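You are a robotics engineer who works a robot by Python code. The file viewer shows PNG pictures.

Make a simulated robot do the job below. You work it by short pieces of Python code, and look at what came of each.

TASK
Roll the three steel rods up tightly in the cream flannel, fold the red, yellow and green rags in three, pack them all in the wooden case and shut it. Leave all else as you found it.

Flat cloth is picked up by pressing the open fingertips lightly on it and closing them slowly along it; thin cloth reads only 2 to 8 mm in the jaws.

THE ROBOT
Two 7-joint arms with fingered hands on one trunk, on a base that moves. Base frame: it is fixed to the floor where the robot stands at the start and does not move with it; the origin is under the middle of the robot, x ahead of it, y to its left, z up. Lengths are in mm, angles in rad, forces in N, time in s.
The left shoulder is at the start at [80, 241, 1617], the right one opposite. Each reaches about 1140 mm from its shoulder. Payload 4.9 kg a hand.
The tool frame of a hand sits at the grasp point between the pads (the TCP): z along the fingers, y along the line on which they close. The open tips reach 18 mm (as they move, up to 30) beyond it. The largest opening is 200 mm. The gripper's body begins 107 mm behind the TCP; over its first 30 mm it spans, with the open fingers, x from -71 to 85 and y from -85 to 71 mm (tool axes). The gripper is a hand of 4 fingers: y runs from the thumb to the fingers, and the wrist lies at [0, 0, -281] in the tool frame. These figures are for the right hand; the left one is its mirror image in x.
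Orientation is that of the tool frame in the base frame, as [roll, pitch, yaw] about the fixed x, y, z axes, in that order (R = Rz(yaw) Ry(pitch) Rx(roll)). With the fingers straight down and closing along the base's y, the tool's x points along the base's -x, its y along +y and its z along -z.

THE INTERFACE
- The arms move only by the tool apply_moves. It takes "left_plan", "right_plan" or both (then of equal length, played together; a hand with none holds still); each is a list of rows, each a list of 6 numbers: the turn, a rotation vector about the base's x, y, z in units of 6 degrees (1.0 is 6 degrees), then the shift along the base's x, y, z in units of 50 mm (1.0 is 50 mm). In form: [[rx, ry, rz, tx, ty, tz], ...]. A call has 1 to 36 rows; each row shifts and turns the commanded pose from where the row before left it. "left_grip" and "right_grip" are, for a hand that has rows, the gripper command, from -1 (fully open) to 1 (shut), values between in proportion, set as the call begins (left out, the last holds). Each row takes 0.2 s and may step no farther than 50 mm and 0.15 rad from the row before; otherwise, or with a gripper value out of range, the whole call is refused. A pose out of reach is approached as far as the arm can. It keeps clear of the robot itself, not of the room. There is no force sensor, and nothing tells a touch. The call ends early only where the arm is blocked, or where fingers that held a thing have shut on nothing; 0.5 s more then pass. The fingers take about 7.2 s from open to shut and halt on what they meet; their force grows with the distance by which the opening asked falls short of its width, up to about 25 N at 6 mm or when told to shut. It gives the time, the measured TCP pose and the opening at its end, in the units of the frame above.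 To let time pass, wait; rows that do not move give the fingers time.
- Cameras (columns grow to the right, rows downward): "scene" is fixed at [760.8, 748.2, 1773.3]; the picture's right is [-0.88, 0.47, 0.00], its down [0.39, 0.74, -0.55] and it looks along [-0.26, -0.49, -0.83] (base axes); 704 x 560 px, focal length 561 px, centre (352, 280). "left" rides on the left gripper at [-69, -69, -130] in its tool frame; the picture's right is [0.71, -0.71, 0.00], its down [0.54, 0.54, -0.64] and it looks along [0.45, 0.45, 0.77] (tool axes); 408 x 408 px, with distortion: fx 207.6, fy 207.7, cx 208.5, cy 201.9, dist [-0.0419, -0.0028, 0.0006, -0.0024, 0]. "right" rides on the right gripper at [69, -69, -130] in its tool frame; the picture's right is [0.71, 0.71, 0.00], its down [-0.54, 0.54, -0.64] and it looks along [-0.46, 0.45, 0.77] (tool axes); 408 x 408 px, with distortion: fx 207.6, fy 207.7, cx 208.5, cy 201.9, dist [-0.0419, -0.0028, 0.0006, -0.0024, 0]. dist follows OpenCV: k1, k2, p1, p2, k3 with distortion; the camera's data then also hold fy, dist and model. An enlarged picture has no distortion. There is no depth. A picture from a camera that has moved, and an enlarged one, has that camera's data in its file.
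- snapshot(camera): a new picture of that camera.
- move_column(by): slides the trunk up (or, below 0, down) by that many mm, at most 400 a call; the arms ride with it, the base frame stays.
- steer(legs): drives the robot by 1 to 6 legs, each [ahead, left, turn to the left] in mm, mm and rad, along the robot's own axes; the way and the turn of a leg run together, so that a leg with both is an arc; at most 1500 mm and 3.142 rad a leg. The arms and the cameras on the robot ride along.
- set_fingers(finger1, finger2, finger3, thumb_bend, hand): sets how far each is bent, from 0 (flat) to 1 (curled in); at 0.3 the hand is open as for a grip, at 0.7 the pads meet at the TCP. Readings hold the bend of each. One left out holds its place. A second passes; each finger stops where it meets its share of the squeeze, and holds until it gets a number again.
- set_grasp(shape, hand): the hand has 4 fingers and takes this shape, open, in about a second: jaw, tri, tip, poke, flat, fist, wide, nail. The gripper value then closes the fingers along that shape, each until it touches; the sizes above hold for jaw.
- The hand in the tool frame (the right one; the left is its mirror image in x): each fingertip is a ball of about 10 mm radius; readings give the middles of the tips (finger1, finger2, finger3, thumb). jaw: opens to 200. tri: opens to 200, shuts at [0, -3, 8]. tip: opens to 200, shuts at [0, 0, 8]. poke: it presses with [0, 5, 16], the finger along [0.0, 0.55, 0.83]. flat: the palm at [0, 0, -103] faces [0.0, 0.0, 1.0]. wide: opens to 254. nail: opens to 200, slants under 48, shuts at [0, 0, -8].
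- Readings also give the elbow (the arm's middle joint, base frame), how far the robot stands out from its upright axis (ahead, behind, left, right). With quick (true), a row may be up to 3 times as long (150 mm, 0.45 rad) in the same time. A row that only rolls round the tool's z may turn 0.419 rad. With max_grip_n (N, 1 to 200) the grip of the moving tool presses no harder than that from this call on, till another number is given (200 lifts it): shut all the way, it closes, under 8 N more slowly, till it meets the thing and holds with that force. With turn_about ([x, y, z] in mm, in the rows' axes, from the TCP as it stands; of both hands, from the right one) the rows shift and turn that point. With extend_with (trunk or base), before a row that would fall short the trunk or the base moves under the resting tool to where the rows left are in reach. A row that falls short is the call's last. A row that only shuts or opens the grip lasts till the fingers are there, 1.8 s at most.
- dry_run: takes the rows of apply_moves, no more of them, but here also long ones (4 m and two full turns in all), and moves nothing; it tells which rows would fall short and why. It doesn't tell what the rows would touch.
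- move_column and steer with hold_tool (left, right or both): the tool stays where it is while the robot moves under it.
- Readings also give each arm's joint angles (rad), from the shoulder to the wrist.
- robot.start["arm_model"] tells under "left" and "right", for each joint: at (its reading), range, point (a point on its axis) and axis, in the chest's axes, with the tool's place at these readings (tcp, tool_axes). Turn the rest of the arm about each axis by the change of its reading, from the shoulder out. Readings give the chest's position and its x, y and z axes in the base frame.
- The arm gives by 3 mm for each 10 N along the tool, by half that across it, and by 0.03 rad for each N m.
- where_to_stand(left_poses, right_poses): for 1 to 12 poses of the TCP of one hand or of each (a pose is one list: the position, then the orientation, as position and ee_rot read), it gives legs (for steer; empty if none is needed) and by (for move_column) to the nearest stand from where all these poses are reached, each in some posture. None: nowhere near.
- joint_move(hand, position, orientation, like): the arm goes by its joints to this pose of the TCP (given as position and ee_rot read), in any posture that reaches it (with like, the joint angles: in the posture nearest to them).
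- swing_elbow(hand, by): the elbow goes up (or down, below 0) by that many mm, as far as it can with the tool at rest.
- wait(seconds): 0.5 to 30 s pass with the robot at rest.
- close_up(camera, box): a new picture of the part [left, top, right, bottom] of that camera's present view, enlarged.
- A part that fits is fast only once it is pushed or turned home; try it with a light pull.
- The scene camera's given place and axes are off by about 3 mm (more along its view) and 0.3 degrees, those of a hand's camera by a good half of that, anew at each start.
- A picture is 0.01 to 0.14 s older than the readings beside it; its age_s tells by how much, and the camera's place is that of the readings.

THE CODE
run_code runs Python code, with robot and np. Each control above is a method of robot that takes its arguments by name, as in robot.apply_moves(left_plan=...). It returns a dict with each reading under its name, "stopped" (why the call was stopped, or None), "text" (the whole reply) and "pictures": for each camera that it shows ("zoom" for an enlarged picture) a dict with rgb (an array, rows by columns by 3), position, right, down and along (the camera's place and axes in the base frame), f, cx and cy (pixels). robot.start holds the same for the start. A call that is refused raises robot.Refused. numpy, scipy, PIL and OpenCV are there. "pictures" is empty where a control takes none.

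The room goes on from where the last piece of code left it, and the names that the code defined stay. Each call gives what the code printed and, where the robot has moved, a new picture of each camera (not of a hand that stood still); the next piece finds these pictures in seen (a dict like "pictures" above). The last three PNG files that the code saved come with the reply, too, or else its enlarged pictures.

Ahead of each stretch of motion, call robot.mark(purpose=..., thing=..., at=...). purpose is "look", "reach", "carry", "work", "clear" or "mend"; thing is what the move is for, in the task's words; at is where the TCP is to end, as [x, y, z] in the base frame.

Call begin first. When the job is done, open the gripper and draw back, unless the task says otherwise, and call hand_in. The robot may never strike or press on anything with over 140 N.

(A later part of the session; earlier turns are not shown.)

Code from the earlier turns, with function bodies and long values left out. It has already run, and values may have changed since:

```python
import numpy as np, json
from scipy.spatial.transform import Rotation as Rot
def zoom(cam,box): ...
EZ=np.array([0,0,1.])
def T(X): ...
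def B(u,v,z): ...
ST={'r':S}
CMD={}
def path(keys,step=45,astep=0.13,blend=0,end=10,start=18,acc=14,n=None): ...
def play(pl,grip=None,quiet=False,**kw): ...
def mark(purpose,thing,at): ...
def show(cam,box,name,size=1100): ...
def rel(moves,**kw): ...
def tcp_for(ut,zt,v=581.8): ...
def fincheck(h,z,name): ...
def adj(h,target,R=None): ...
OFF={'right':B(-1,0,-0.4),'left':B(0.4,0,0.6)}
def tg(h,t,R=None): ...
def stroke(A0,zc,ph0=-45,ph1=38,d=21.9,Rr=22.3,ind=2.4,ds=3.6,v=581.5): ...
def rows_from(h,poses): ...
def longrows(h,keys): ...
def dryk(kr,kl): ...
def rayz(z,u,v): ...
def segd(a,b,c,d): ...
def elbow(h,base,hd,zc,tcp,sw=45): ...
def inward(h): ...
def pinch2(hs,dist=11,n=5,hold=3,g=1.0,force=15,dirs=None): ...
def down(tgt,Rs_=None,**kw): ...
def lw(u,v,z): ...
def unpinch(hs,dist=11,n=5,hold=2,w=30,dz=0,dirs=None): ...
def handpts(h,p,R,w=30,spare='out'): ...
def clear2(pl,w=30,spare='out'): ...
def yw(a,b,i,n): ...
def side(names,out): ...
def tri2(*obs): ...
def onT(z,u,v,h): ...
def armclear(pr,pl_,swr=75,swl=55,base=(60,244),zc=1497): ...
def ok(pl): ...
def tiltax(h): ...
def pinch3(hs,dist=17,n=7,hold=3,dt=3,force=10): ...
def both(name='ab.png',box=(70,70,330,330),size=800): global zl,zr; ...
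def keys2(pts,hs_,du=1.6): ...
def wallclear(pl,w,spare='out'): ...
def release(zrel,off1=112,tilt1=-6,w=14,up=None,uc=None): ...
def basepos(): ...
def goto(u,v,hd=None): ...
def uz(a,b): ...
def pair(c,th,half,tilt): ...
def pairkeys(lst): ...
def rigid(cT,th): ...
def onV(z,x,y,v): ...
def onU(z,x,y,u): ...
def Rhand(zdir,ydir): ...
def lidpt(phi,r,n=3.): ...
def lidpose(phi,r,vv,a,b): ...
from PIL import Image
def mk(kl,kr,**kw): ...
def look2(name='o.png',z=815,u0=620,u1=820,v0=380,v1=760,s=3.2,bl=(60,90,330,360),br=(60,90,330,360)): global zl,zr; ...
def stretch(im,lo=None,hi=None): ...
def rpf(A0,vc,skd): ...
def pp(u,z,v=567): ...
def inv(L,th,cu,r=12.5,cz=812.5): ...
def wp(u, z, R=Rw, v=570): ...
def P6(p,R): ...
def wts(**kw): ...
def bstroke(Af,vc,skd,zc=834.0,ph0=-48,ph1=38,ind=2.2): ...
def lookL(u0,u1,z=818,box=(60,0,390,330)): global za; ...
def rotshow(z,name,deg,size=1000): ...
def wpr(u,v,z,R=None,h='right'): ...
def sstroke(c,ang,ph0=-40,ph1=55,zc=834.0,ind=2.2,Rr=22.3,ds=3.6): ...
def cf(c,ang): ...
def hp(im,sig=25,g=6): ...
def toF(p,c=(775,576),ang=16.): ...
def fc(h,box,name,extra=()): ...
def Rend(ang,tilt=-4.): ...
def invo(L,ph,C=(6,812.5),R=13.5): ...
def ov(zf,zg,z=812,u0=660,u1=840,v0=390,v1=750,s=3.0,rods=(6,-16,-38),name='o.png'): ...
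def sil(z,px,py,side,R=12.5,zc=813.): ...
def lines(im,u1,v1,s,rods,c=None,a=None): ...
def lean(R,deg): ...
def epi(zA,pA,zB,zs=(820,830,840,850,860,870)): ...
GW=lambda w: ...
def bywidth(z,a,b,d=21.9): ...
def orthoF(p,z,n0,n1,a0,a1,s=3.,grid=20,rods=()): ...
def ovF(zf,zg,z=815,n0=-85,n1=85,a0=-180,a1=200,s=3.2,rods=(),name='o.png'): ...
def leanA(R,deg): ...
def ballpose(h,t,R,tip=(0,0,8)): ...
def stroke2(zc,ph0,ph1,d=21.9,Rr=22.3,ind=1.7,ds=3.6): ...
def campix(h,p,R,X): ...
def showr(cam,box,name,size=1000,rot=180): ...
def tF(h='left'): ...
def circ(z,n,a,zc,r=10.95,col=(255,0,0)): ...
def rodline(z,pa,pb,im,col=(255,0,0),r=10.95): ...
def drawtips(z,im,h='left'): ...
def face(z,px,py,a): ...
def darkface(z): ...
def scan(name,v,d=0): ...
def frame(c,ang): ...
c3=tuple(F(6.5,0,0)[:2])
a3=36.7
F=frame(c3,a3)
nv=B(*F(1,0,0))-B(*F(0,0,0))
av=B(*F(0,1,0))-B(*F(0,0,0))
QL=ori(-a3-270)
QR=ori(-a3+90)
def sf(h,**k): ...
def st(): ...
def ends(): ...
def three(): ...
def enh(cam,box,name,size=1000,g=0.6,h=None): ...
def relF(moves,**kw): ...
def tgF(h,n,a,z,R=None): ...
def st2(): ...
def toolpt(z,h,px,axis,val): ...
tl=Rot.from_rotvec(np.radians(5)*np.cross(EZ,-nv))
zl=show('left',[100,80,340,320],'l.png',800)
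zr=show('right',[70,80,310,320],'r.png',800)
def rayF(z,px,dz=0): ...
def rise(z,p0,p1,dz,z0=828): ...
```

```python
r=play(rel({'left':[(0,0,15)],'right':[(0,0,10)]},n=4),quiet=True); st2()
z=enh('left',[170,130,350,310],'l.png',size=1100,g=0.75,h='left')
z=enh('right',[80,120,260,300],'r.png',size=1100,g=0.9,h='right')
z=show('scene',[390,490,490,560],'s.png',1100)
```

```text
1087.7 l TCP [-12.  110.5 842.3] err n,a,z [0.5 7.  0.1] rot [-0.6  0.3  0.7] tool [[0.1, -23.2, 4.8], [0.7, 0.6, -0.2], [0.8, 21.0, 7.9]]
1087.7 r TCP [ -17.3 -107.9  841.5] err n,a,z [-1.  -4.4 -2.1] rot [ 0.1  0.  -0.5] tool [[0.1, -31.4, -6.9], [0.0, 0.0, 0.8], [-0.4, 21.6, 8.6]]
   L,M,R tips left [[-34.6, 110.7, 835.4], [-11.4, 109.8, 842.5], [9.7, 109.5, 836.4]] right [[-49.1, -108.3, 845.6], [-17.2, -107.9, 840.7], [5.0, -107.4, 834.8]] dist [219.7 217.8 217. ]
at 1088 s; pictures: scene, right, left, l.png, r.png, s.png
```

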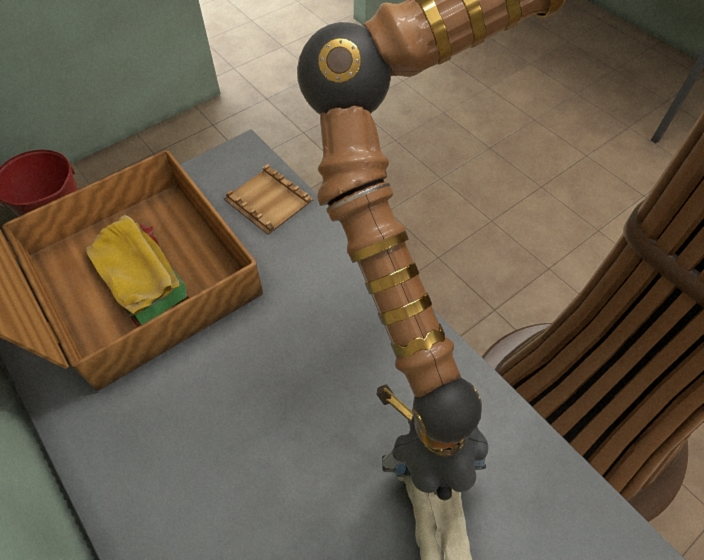

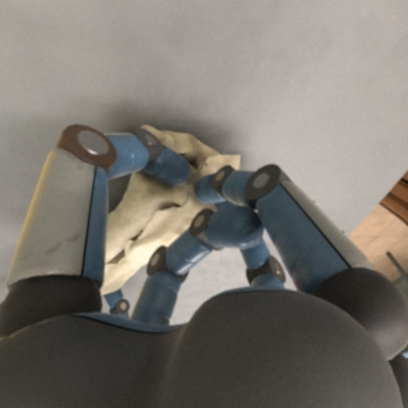

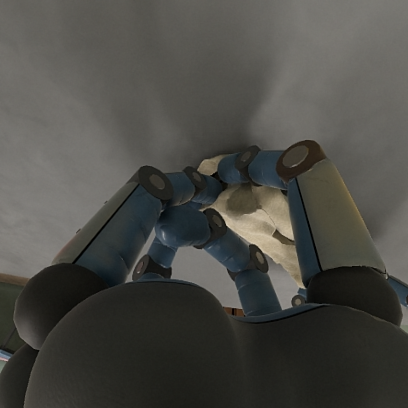

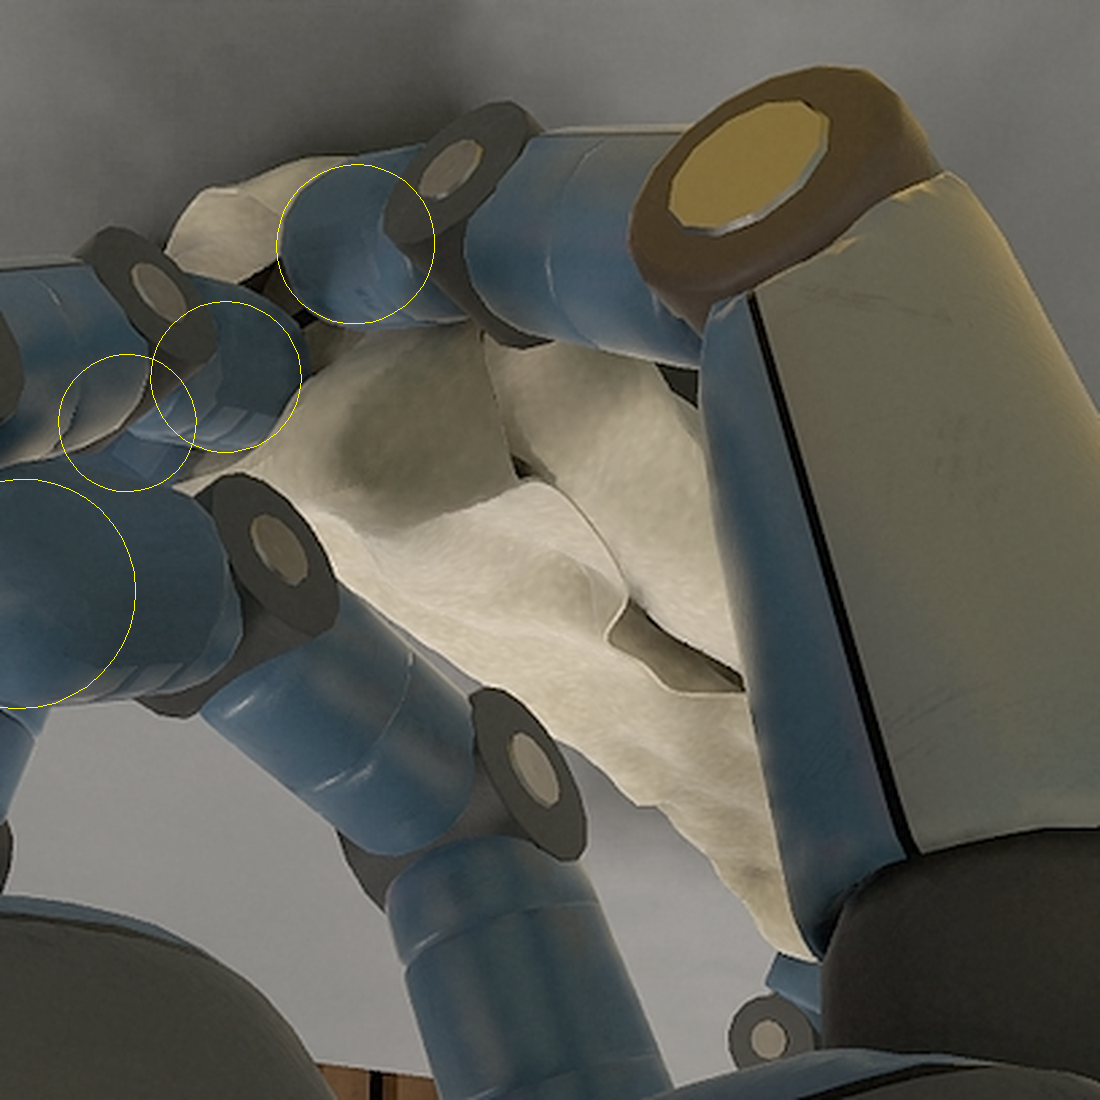

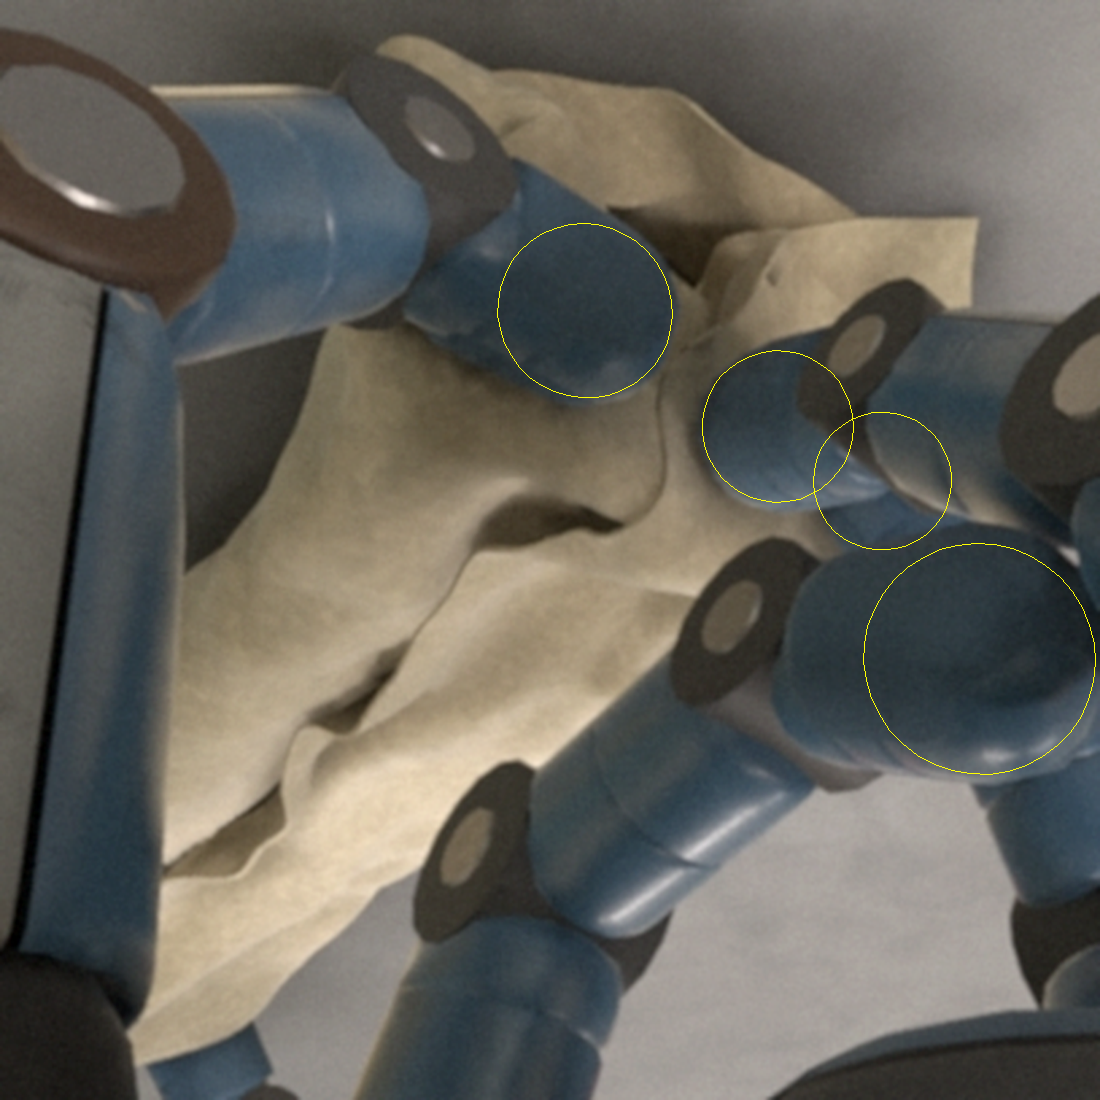

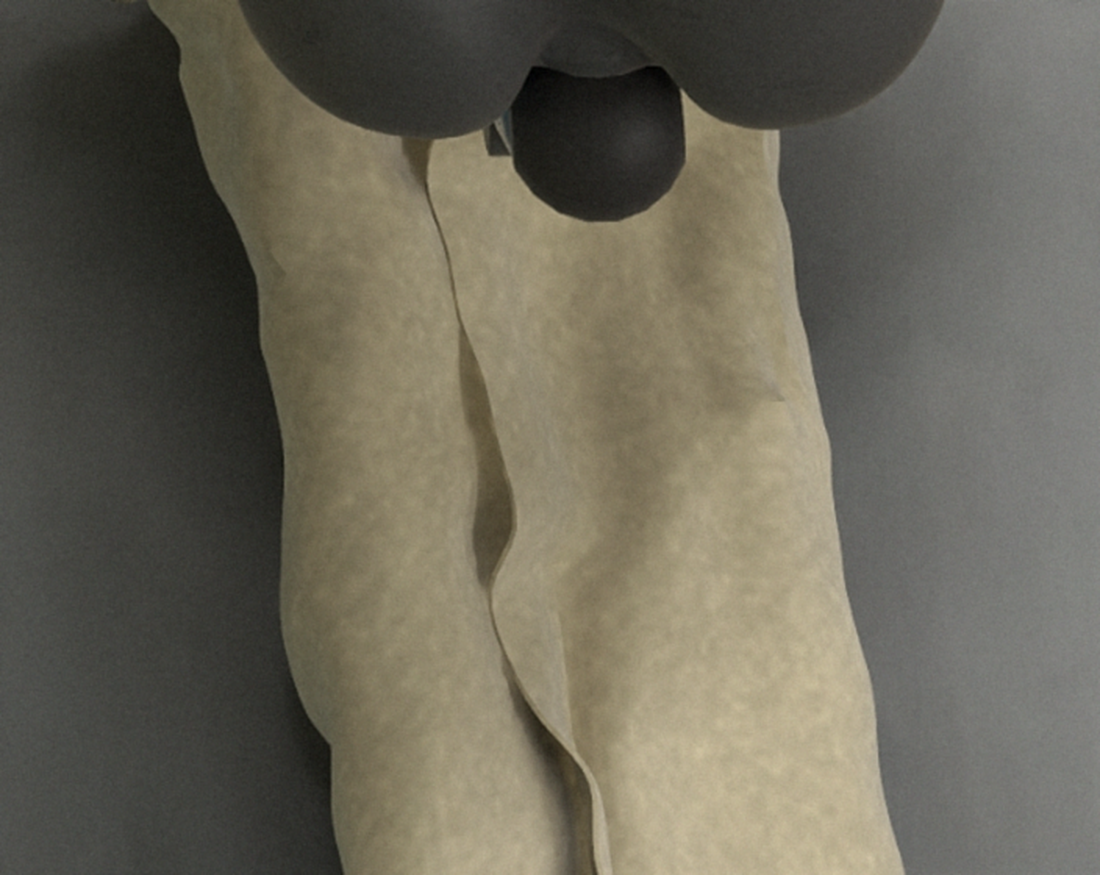

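```python
tl2=Rot.from_rotvec(np.radians(10)*np.cross(EZ,-nv))
RR2=tl2*CMD['right'][1]
# place by the thumb balls
def byball(h,R,tip,n,a,z): return (B(*F(n,a,z))-R.apply(tip)-OFF[h],R)
thL=np.array(ST['r']['left_fingertips'][3]); thR=np.array(ST['r']['right_fingertips'][3])
gl=byball('left',CMD['left'][1],thL,-34.6,103.6,812.5); gr=byball('right',RR2,thR,-42.5,-103.6,815.5)
for h,g in (('left',gl),('right',gr)):
    print(h,[np.r_[toF(T(g[0]+OFF[h]+g[1].apply(t)),c3,a3),(g[0]+OFF[h]+g[1].apply(t))[2]].round(1).tolist() for t in ST['r'][h+'_fingertips']])
mark('mend','far rod in the cream flannel',gl[0])
r=play(path({'left':[gl],'right':[gr]},n=6),quiet=True); st2()
three()
```

```text
left [[-11.3, 103.0, 819.6], [9.7, 102.9, 813.3], [-17.0, 129.1, 875.7], [-34.6, 103.6, 812.5]]
right [[-10.2, -103.5, 816.2], [12.7, -103.1, 814.2], [-25.0, -128.7, 871.9], [-42.5, -103.6, 815.5]]
1089.5 l TCP [-12.2 111.  821.1] err n,a,z [-0.2  7.3  1.8] rot [-0.4 -0.1  0.8] tool [[0.1, -22.1, 3.8], [-0.4, -0.5, -0.1], [-1.1, 22.2, 7.4]]
1089.5 r TCP [ -10.6 -108.1  815.4] err n,a,z [-0.3 -4.6 -1.6] rot [ 0.2  0.1 -0.2] tool [[0.3, -30.9, -8.7], [1.0, -0.7, 0.6], [0.5, 22.3, 8.6]]
   L,M,R tips left [[-33.8, 111.3, 815.4], [-12.7, 111.4, 821.2], [10.6, 111.9, 815.6]] right [[-42.7, -108.6, 815.7], [-11.2, -109.2, 814.6], [13.1, -108.6, 812.9]] dist [220.1 220.7 220.5]
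at 1089 s; pictures: scene, right, left, l.png, r.png, s.png
```

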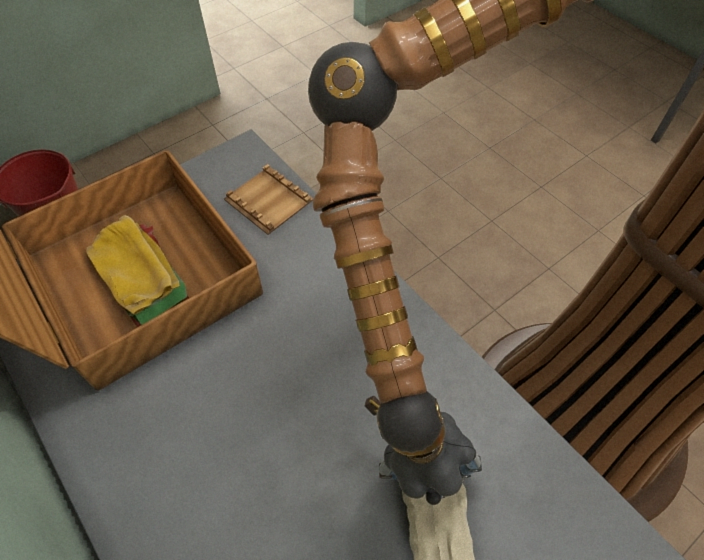

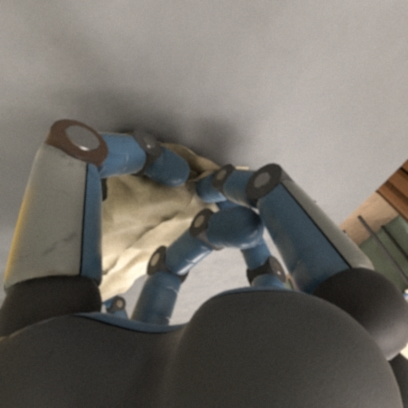

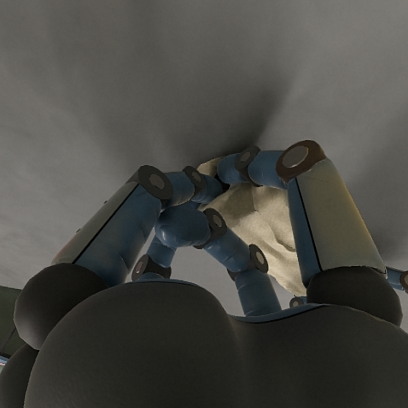

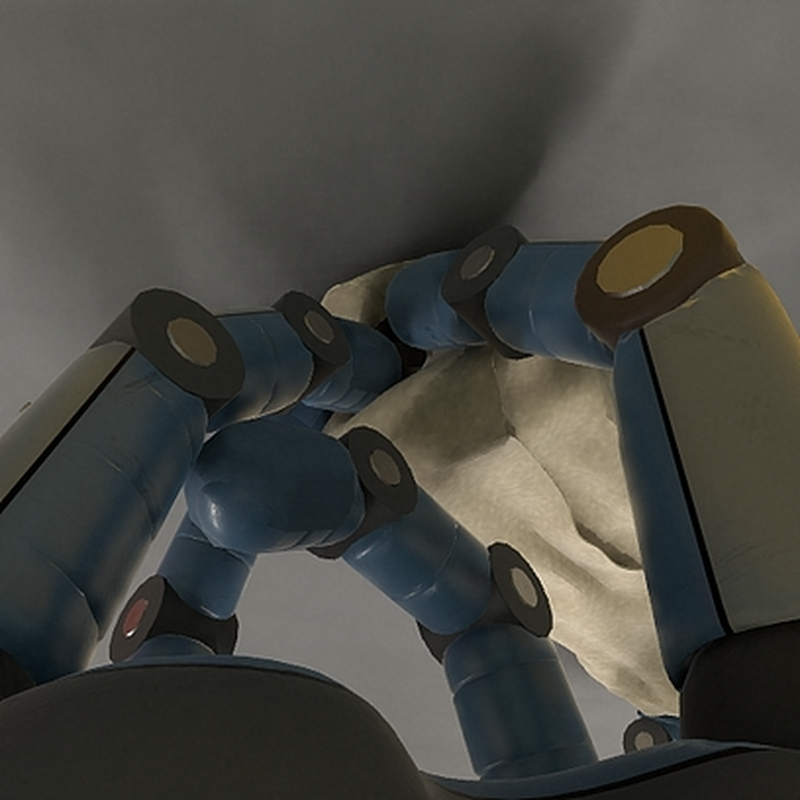

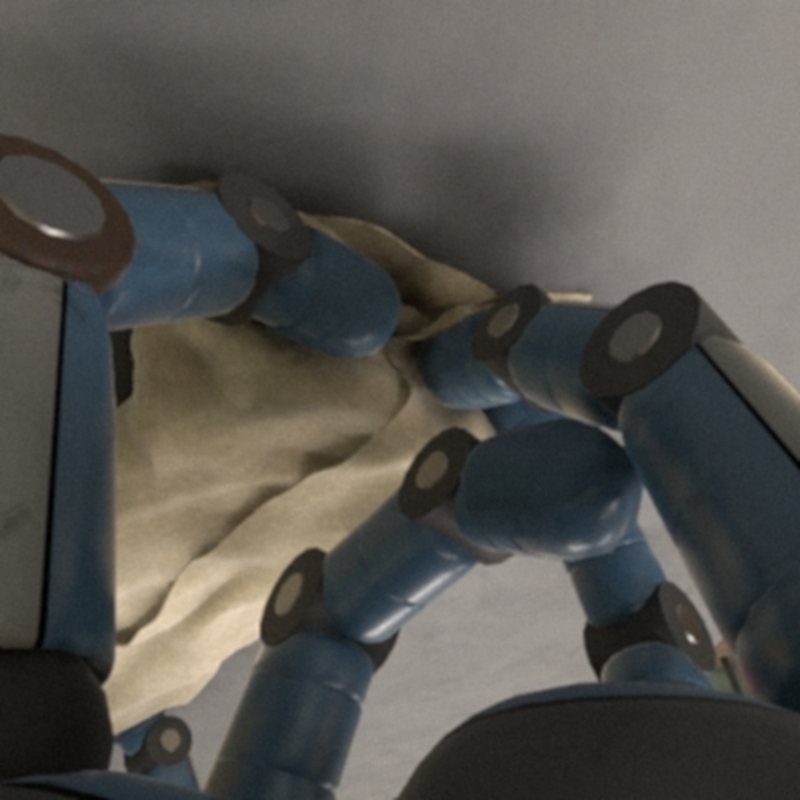

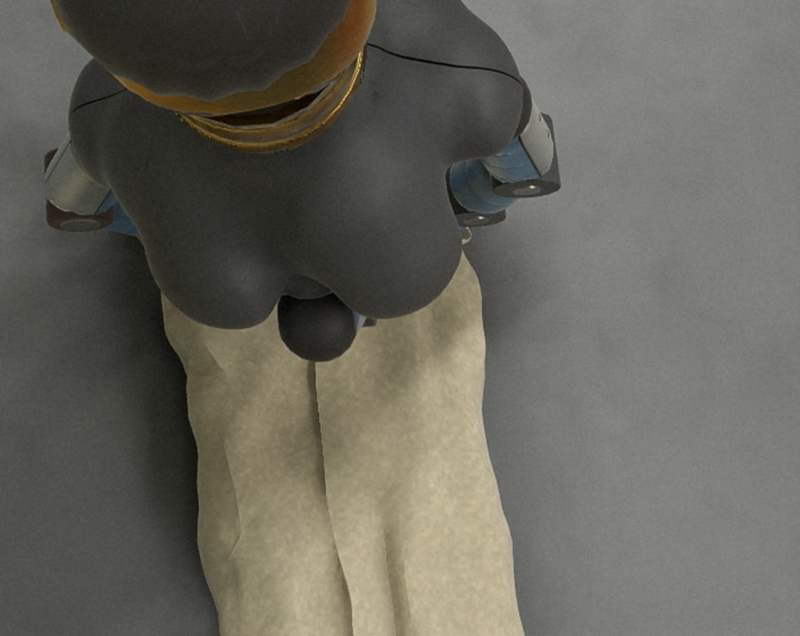

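```python
ywL=Rot.from_rotvec(np.radians(10)*EZ); ywR=Rot.from_rotvec(np.radians(-10)*EZ)
RL3=ywL*QL; RR3=ywR*QR
print('thumb dir . a', RL3.apply([0,-1,0])@av, RR3.apply([0,-1,0])@av)
k={'left':[(CMD['left'][0]+15*av+1*EZ,CMD['left'][1]),tgF('left',35,120,852,RL3)],'right':[(CMD['right'][0]-15*av+1*EZ,CMD['right'][1]),tgF('right',31,-120,852,RR3)]}
pl=path(k,blend=3,start=8,acc=8)
print(ok(pl),len(pl['left']))
d=robot.dry_run(left_plan=longrows('left',pl['left']),right_plan=longrows('right',pl['right'])); print(d['text'])
```

```text
thumb dir . a 0.17364817766691337 -0.17364817766694546
True 7
every row is in reach
left fingertips at the last pose, as now bent (base frame): [[579.0, 818.0, 852.0], [559.0, 826.0, 844.0], [587.0, 843.0, 909.0], [601.0, 812.0, 848.0]]
right fingertips at the last pose, as now bent (base frame): [[475.0, 601.0, 851.0], [457.0, 614.0, 844.0], [460.0, 581.0, 909.0], [500.0, 583.0, 861.0]]
at 1089 s; pictures: scene
```

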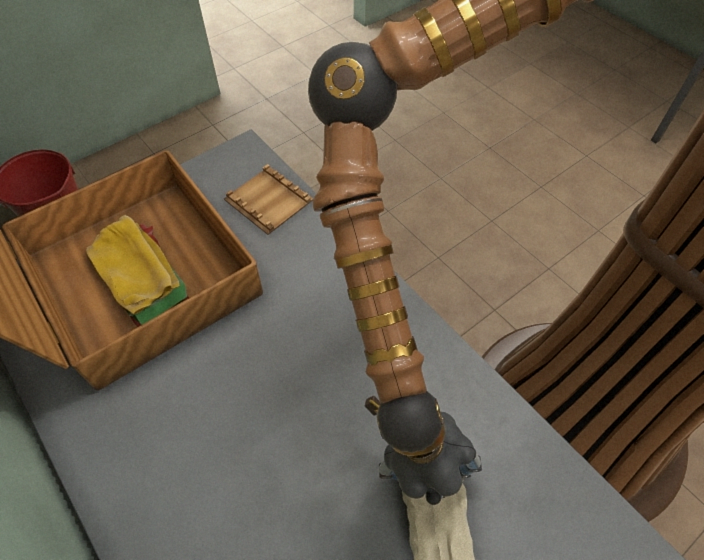

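```python
k={'left':[(CMD['left'][0]+16*av+1*EZ,CMD['left'][1]),tgF('left',-10,122,846,QL),tgF('left',35,120,852,RL3)],'right':[(CMD['right'][0]-16*av+1*EZ,CMD['right'][1]),tgF('right',-10,-122,846,QR),tgF('right',31,-120,852,RR3)]}
pl=path(k,blend=3,start=8,acc=8)
mark('reach','near rod in the cream flannel',pl['left'][-1][0])
r=play(pl,quiet=True)
robot.set_fingers(hand='right',finger1=1.0,finger2=1.0,thumb_bend=0.53)
robot.set_fingers(hand='left',finger1=1.0,finger2=1.0,thumb_bend=0.53)
ST['r']=robot.wait(seconds=1.0); st2(); print(ST['r']['left_bend'],ST['r']['right_bend'],ST['r']['left_joint angles'])
three()
```

```text
1095.0 l TCP [ 35.4 120.  852.5] err n,a,z [ 0.4 -0.   0.5] rot [ 0.   0.2 -0. ] tool [[0.1, -47.0, 4.7], [18.5, -2.2, -27.8], [1.5, -5.0, -7.9]]
1095.0 r TCP [  31.  -119.4  851.4] err n,a,z [ 0.   0.6 -0.6] rot [-0.   0.   0.2] tool [[-0.3, -45.0, 4.2], [-17.3, -1.8, -30.7], [-0.3, -7.3, -10.0]]
   L,M,R tips left [[-10.9, 128.0, 847.6], [29.9, 102.2, 880.3], [30.2, 119.4, 860.4]] right [[-13.3, -126.8, 847.2], [26.3, -102.7, 882.1], [23.8, -120.4, 861.4]] dist [254.8 204.9 239.9]
[0.87, 0.78, 1.0, 0.53] [0.88, 0.79, 1.0, 0.53] [0.524, 1.398, -2.236, 1.529, 1.382, -0.909, -2.473]
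at 1095 s; pictures: scene, right, left, l.png, r.png, s.png
```

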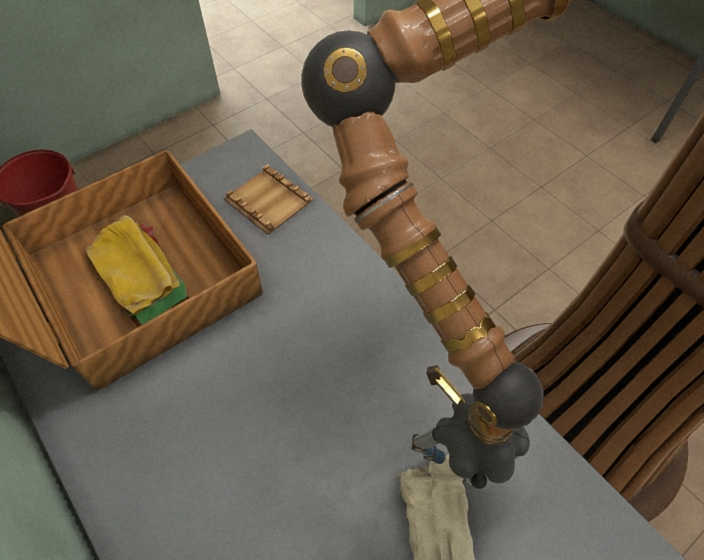

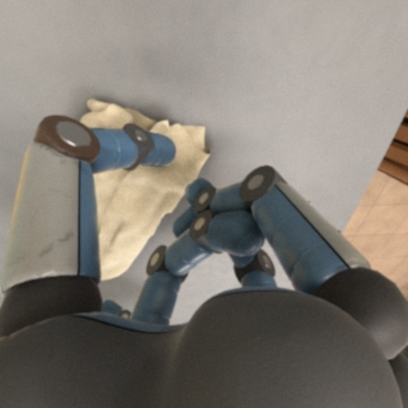

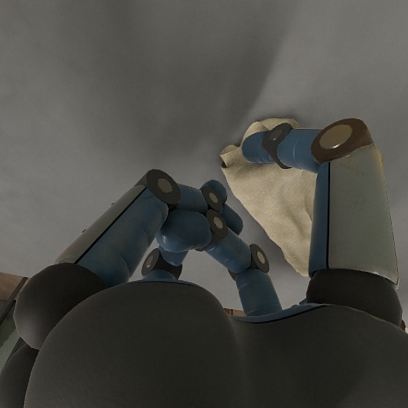

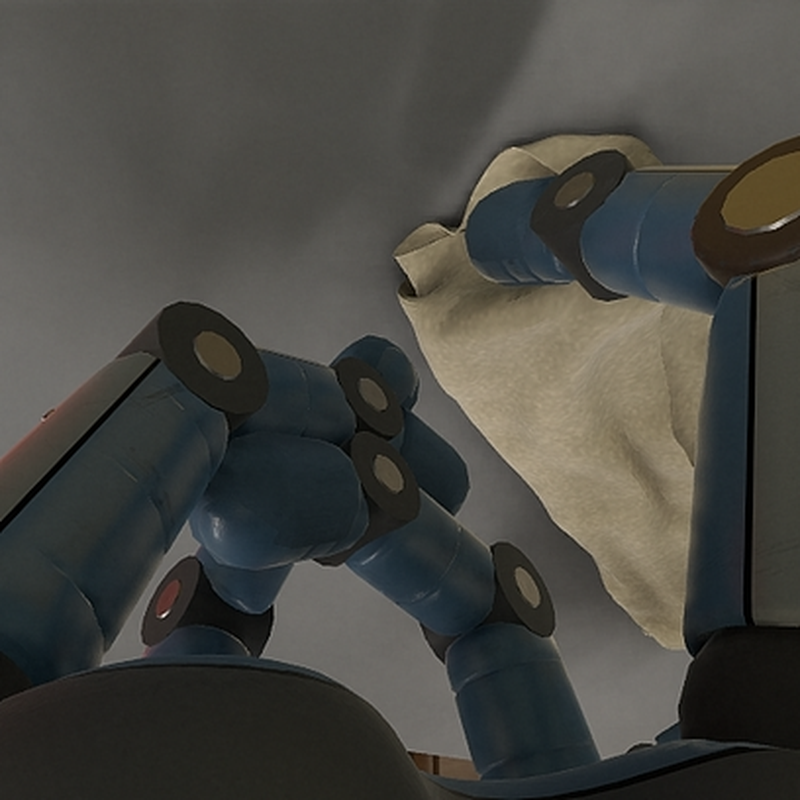

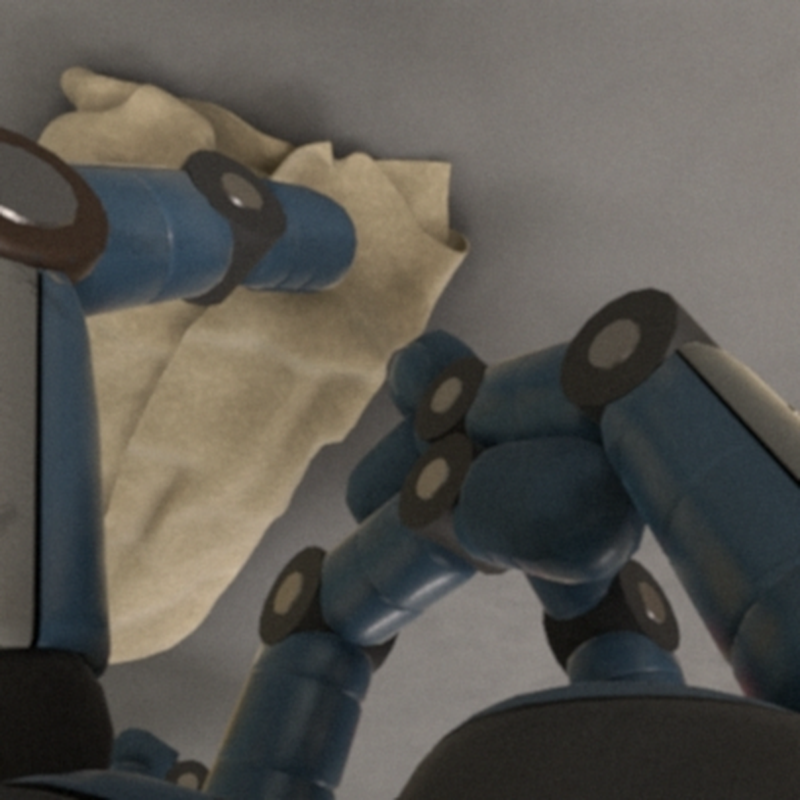

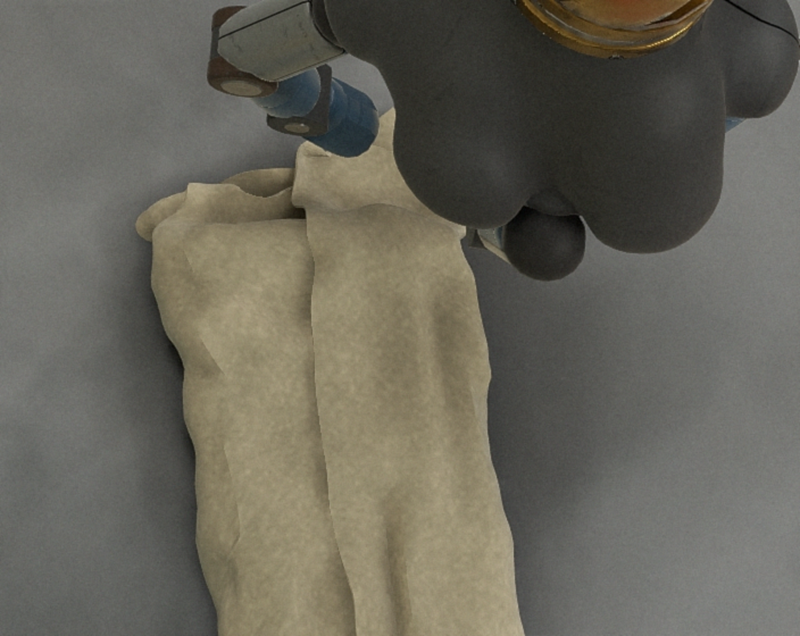

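```python
robot.set_fingers(hand='right',finger1=0.82,finger2=0.63,thumb_bend=0.53)
robot.set_fingers(hand='left',finger1=0.82,finger2=0.63,thumb_bend=0.53)
robot.set_fingers(hand='right',thumb_bend=0.615)
robot.set_fingers(hand='left',thumb_bend=0.615)
ST['r']=robot.wait(seconds=0.5); st2(); print(ST['r']['left_bend'],ST['r']['right_bend'])
zl=zoom('left',[150,100,350,300]); zr=zoom('right',[50,80,250,280]); zs=zoom('scene',[390,440,510,560])
ims=[orthoF(z,820,-80,70,-170,170,3.4,rods=[(-35,-100,100),(-13,-100,100),(9,-100,100)]) for z in (zs,zl,zr)]
im=Image.new('RGB',(ims[0].size[0],ims[0].size[1]*3))
for i,x in enumerate(ims): im.paste(x,(0,i*ims[0].size[1]))
im.save('o.png')
```

```text
1099.9 l TCP [ 35.4 120.  852.5] err n,a,z [ 0.4 -0.   0.5] rot [ 0.   0.2 -0. ] tool [[0.2, -27.4, 4.9], [11.6, -0.7, -13.9], [-0.2, 26.4, 7.8]]
1099.9 r TCP [  31.  -119.4  851.4] err n,a,z [ 0.   0.6 -0.6] rot [-0.   0.   0.2] tool [[0.1, -28.1, 5.0], [-12.1, 0.3, -14.1], [0.8, 27.0, 8.3]]
   L,M,R tips left [[8.4, 124.5, 847.5], [32.6, 108.7, 866.4], [61.4, 115.6, 844.8]] right [[3.4, -124.3, 846.4], [29.3, -107.5, 865.5], [57.8, -115.6, 843.1]] dist [248.9 216.2 231.2]
[0.81, 0.63, 1.0, 0.62] [0.82, 0.63, 1.0, 0.62]
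at 1100 s; pictures: scene, right, left, o.png
```

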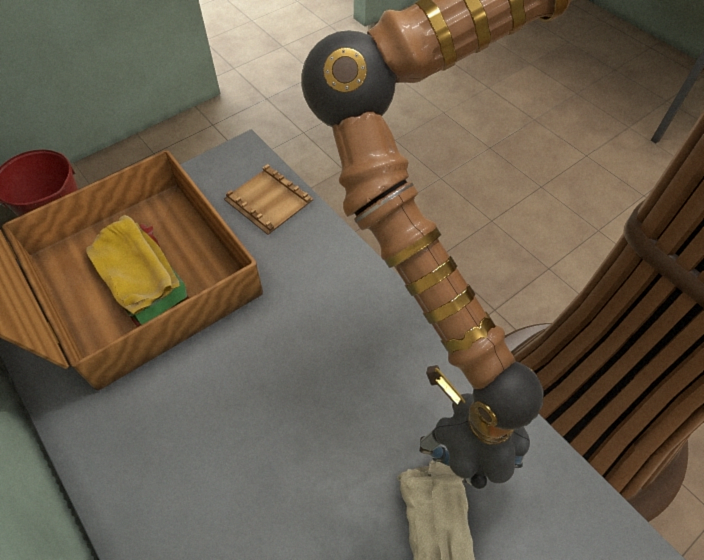

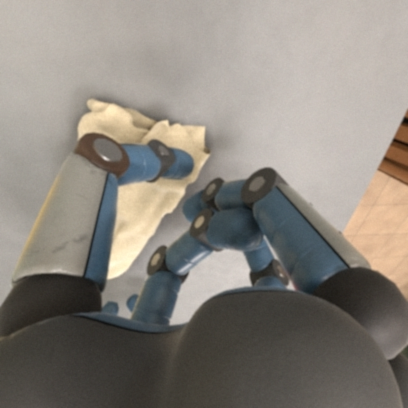

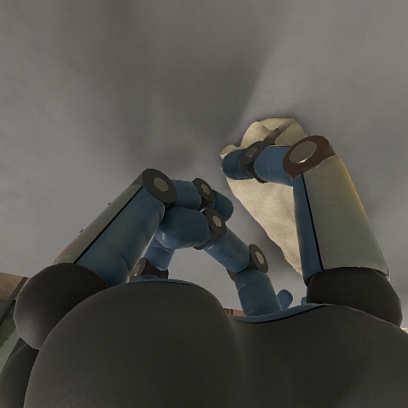

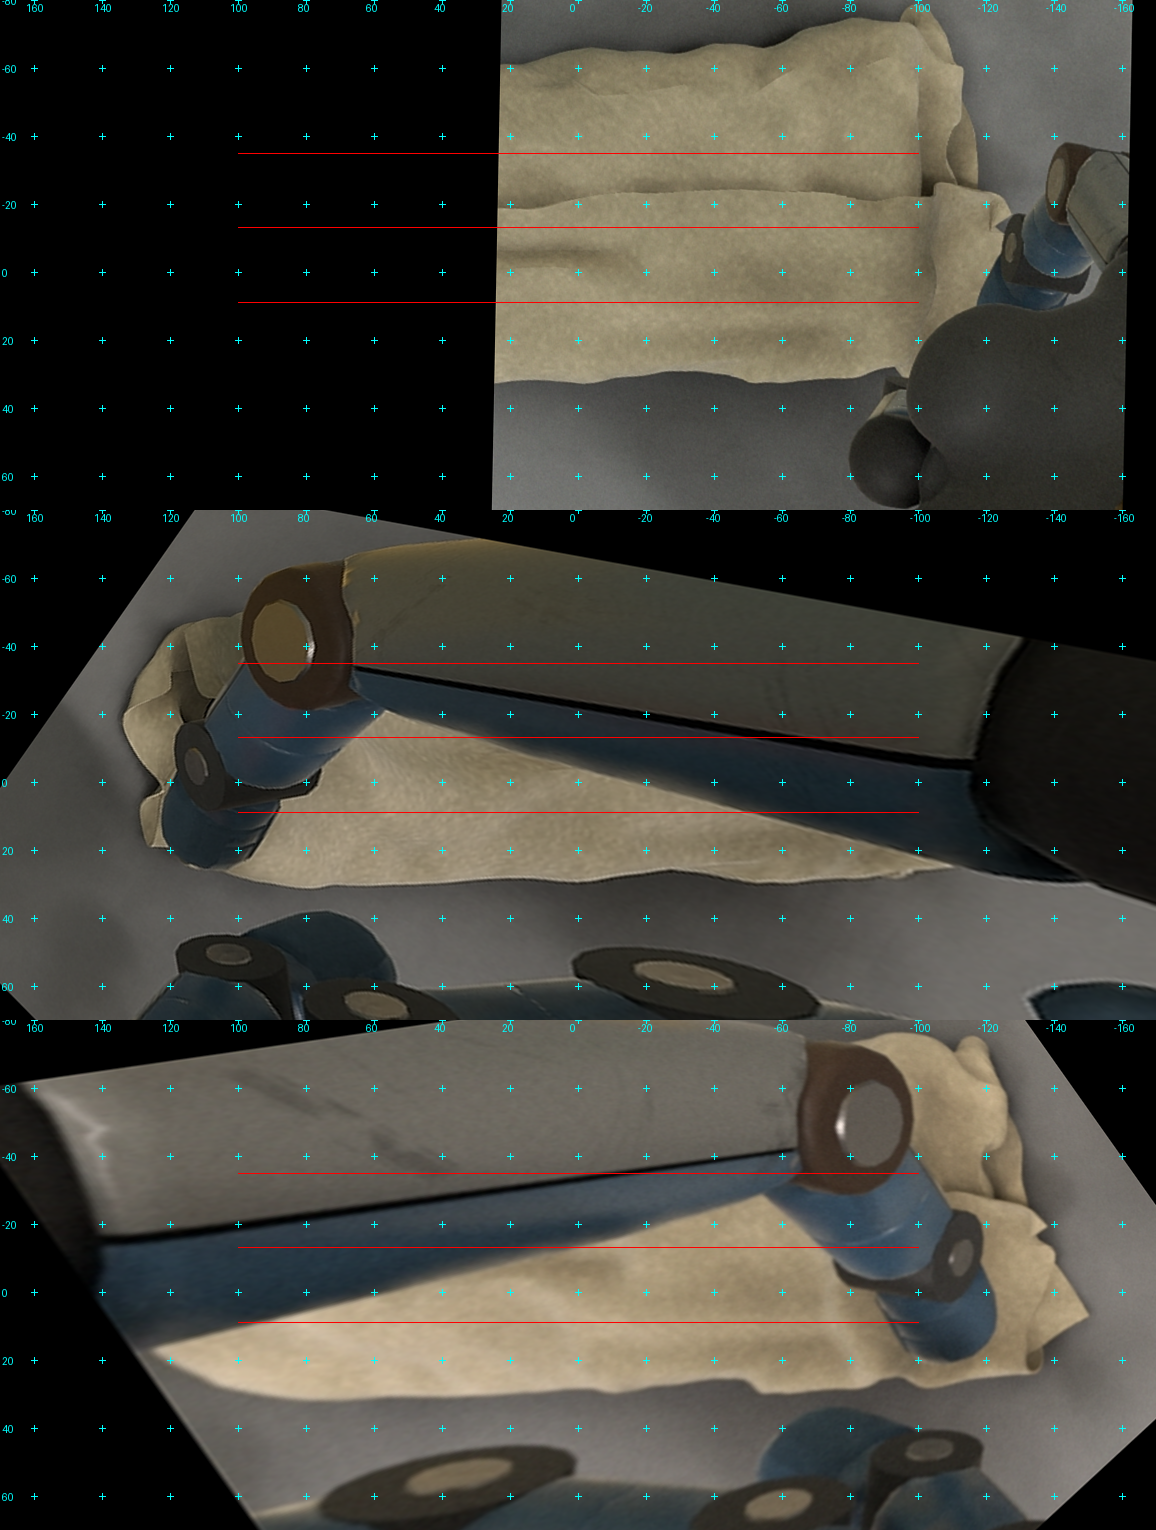

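```python
RL4=tl*RL3; RR4=tl*RR3
thL=np.array(ST['r']['left_fingertips'][3]); thR=np.array(ST['r']['right_fingertips'][3])
k={'left':[byball('left',RL4,thL,9.6,117,836),byball('left',RL4,thL,9.6,116,814.3)],'right':[byball('right',RR4,thR,7.2,-117,836),byball('right',RR4,thR,7.2,-116,815.3)]}
mark('reach','near rod in the cream flannel',k['left'][-1][0])
r=play(path(k,start=8,acc=5,end=5),quiet=True); st2()
r=play(path({'left':[byball('left',RL4,thL,9.6,108,814.3)],'right':[byball('right',RR4,thR,7.2,-108,815.3)]},n=3),quiet=True); st2()
three()
```

```text
1101.7 l TCP [ 36.6 111.6 822.4] err n,a,z [0.5 0.2 0.9] rot [ 0.1 -0.3  0. ] tool [[0.2, -27.4, 4.9], [11.6, -0.7, -13.9], [-0.2, 26.4, 7.8]]
1101.7 r TCP [  34.5 -111.1  821.9] err n,a,z [ 0.2 -0.1 -0.8] rot [ 0.1 -0.1  0.1] tool [[0.1, -28.1, 5.0], [-12.1, 0.3, -14.1], [0.8, 27.0, 8.3]]
   L,M,R tips left [[10.1, 116.2, 815.3], [32.8, 100.4, 836.1], [63.2, 107.2, 816.8]] right [[7.3, -116.0, 814.6], [31.5, -99.1, 835.8], [61.8, -107.2, 815.9]] dist [232.2 199.5 214.4]
1102.8 l TCP [ 36.6 106.2 822.2] err n,a,z [0.5 2.7 0.7] rot [-0.1 -0.3  0.3] tool [[0.2, -27.4, 4.9], [11.6, -0.7, -13.9], [-0.2, 26.4, 7.8]]
1102.8 r TCP [  34.9 -104.6  821.9] err n,a,z [ 0.6 -1.6 -0.8] rot [ 0.4 -0.2 -0.1] tool [[0.1, -28.1, 5.0], [-12.1, 0.3, -14.1], [0.8, 27.0, 8.3]]
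   L,M,R tips left [[10.1, 110.9, 815.1], [32.7, 94.9, 835.8], [63.1, 101.6, 816.6]] right [[7.8, -109.7, 814.6], [31.9, -92.5, 835.7], [62.3, -100.7, 815.8]] dist [220.6 187.4 202.3]
at 1103 s; pictures: scene, right, left, l.png, r.png, s.png
```

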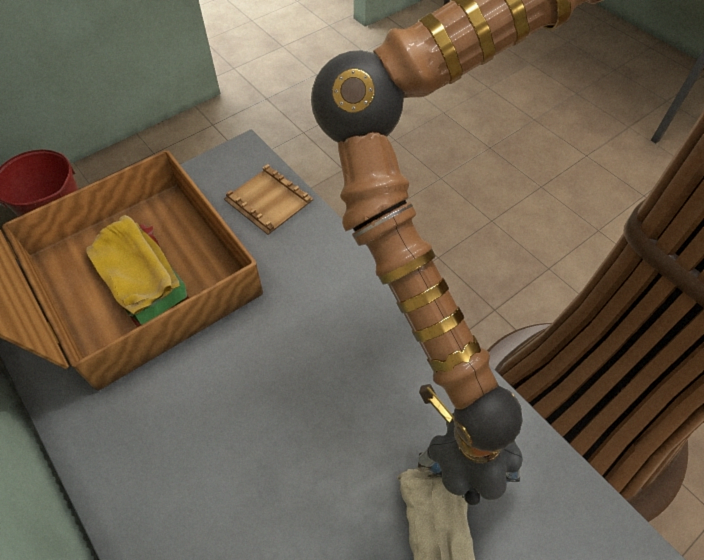

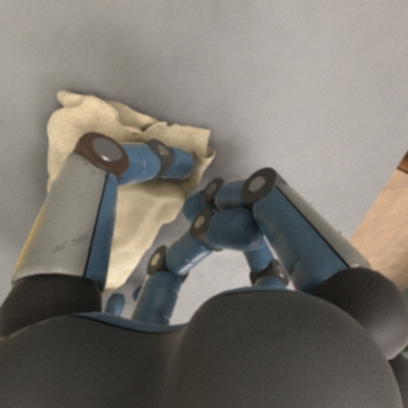

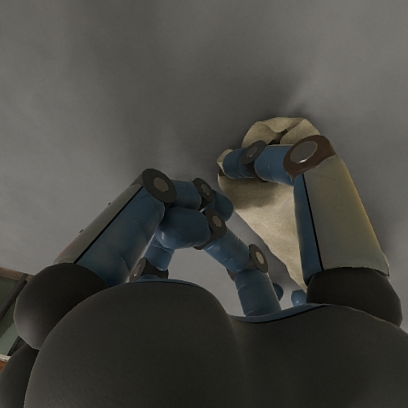

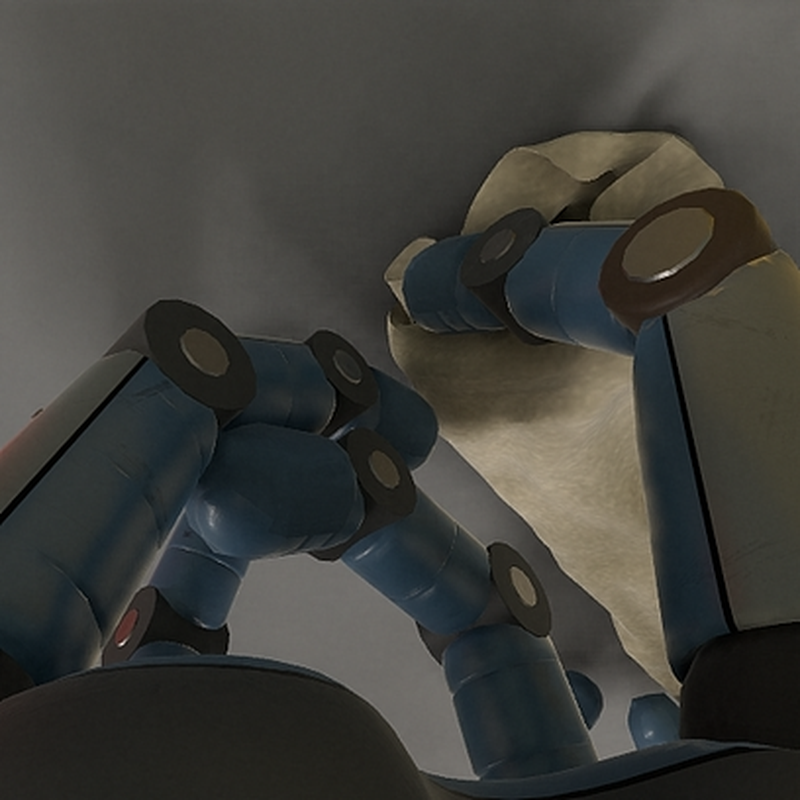

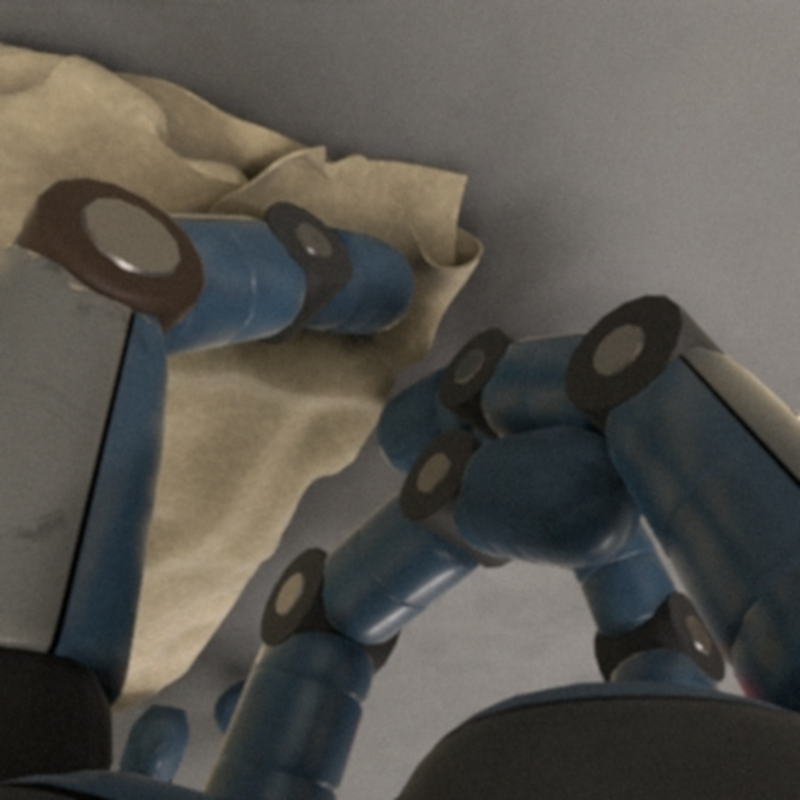

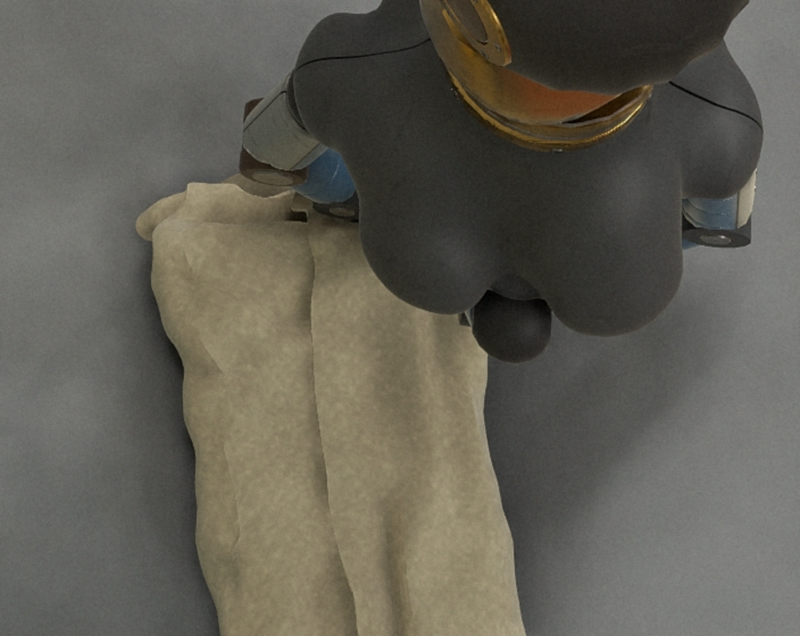

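```python
r=play(path({'left':[byball('left',RL4,thL,9.6,101.5,814.3)],'right':[byball('right',RR4,thR,7.2,-101.5,815.3)]},n=3),quiet=True); st2()
k={'left':[byball('left',RL4,thL,8,101.5,838),byball('left',RL4,thL,-20,101.5,857)],'right':[byball('right',RR4,thR,5,-101.5,841),byball('right',RR4,thR,-25,-101.5,860)]}
mark('carry','roll of steel rods in the cream flannel',k['left'][-1][0])
r=play(path(k,step=10,start=5,acc=3,end=4,blend=4),quiet=True); st2()
def three2():
    enh('left',[170,80,400,310],'l.png',size=850,g=0.8)
    enh('right',[10,60,260,310],'r.png',size=850,g=0.95)
    show('scene',[370,450,510,560],'s.png',850)
three2()
```

```text
1103.9 l TCP [ 36.7 105.9 822.4] err n,a,z [0.6 9.  0.9] rot [-0.6 -0.3  1. ] tool [[0.0, -30.4, 6.2], [11.6, -0.7, -13.9], [-0.2, 26.4, 7.8]]
1103.9 r TCP [  34.6 -102.4  820.3] err n,a,z [ 0.3 -5.9 -2.4] rot [ 0.8 -0.2 -0.7] tool [[0.6, -26.2, 2.0], [-12.1, 0.3, -14.1], [0.8, 27.0, 8.3]]
   L,M,R tips left [[7.4, 111.8, 813.8], [32.6, 94.5, 835.9], [63.2, 101.1, 816.7]] right [[9.2, -107.9, 816.2], [31.4, -90.3, 834.0], [61.9, -98.2, 814.2]] dist [219.7 184.8 199.3]
1106.1 l TCP [  7.6 103.4 864.9] err n,a,z [1.1 6.5 0.7] rot [-0.3  0.   0.8] tool [[-0.8, -29.1, 6.6], [11.6, -0.7, -13.9], [-0.2, 26.4, 7.8]]
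1106.1 r TCP [   1.4 -101.   865.2] err n,a,z [-0.7 -4.5 -2.2] rot [ 0.6 -0.1 -1. ] tool [[0.0, -42.1, 4.2], [-12.1, 0.3, -14.1], [0.8, 27.0, 8.3]]
   L,M,R tips left [[-20.1, 109.7, 855.9], [3.6, 92.1, 878.4], [34.2, 98.7, 859.4]] right [[-39.4, -109.1, 857.5], [-1.8, -88.9, 879.0], [28.6, -96.7, 859.2]] dist [219.7 181.1 195.5]
at 1106 s; pictures: scene, right, left, l.png, r.png, s.png
```

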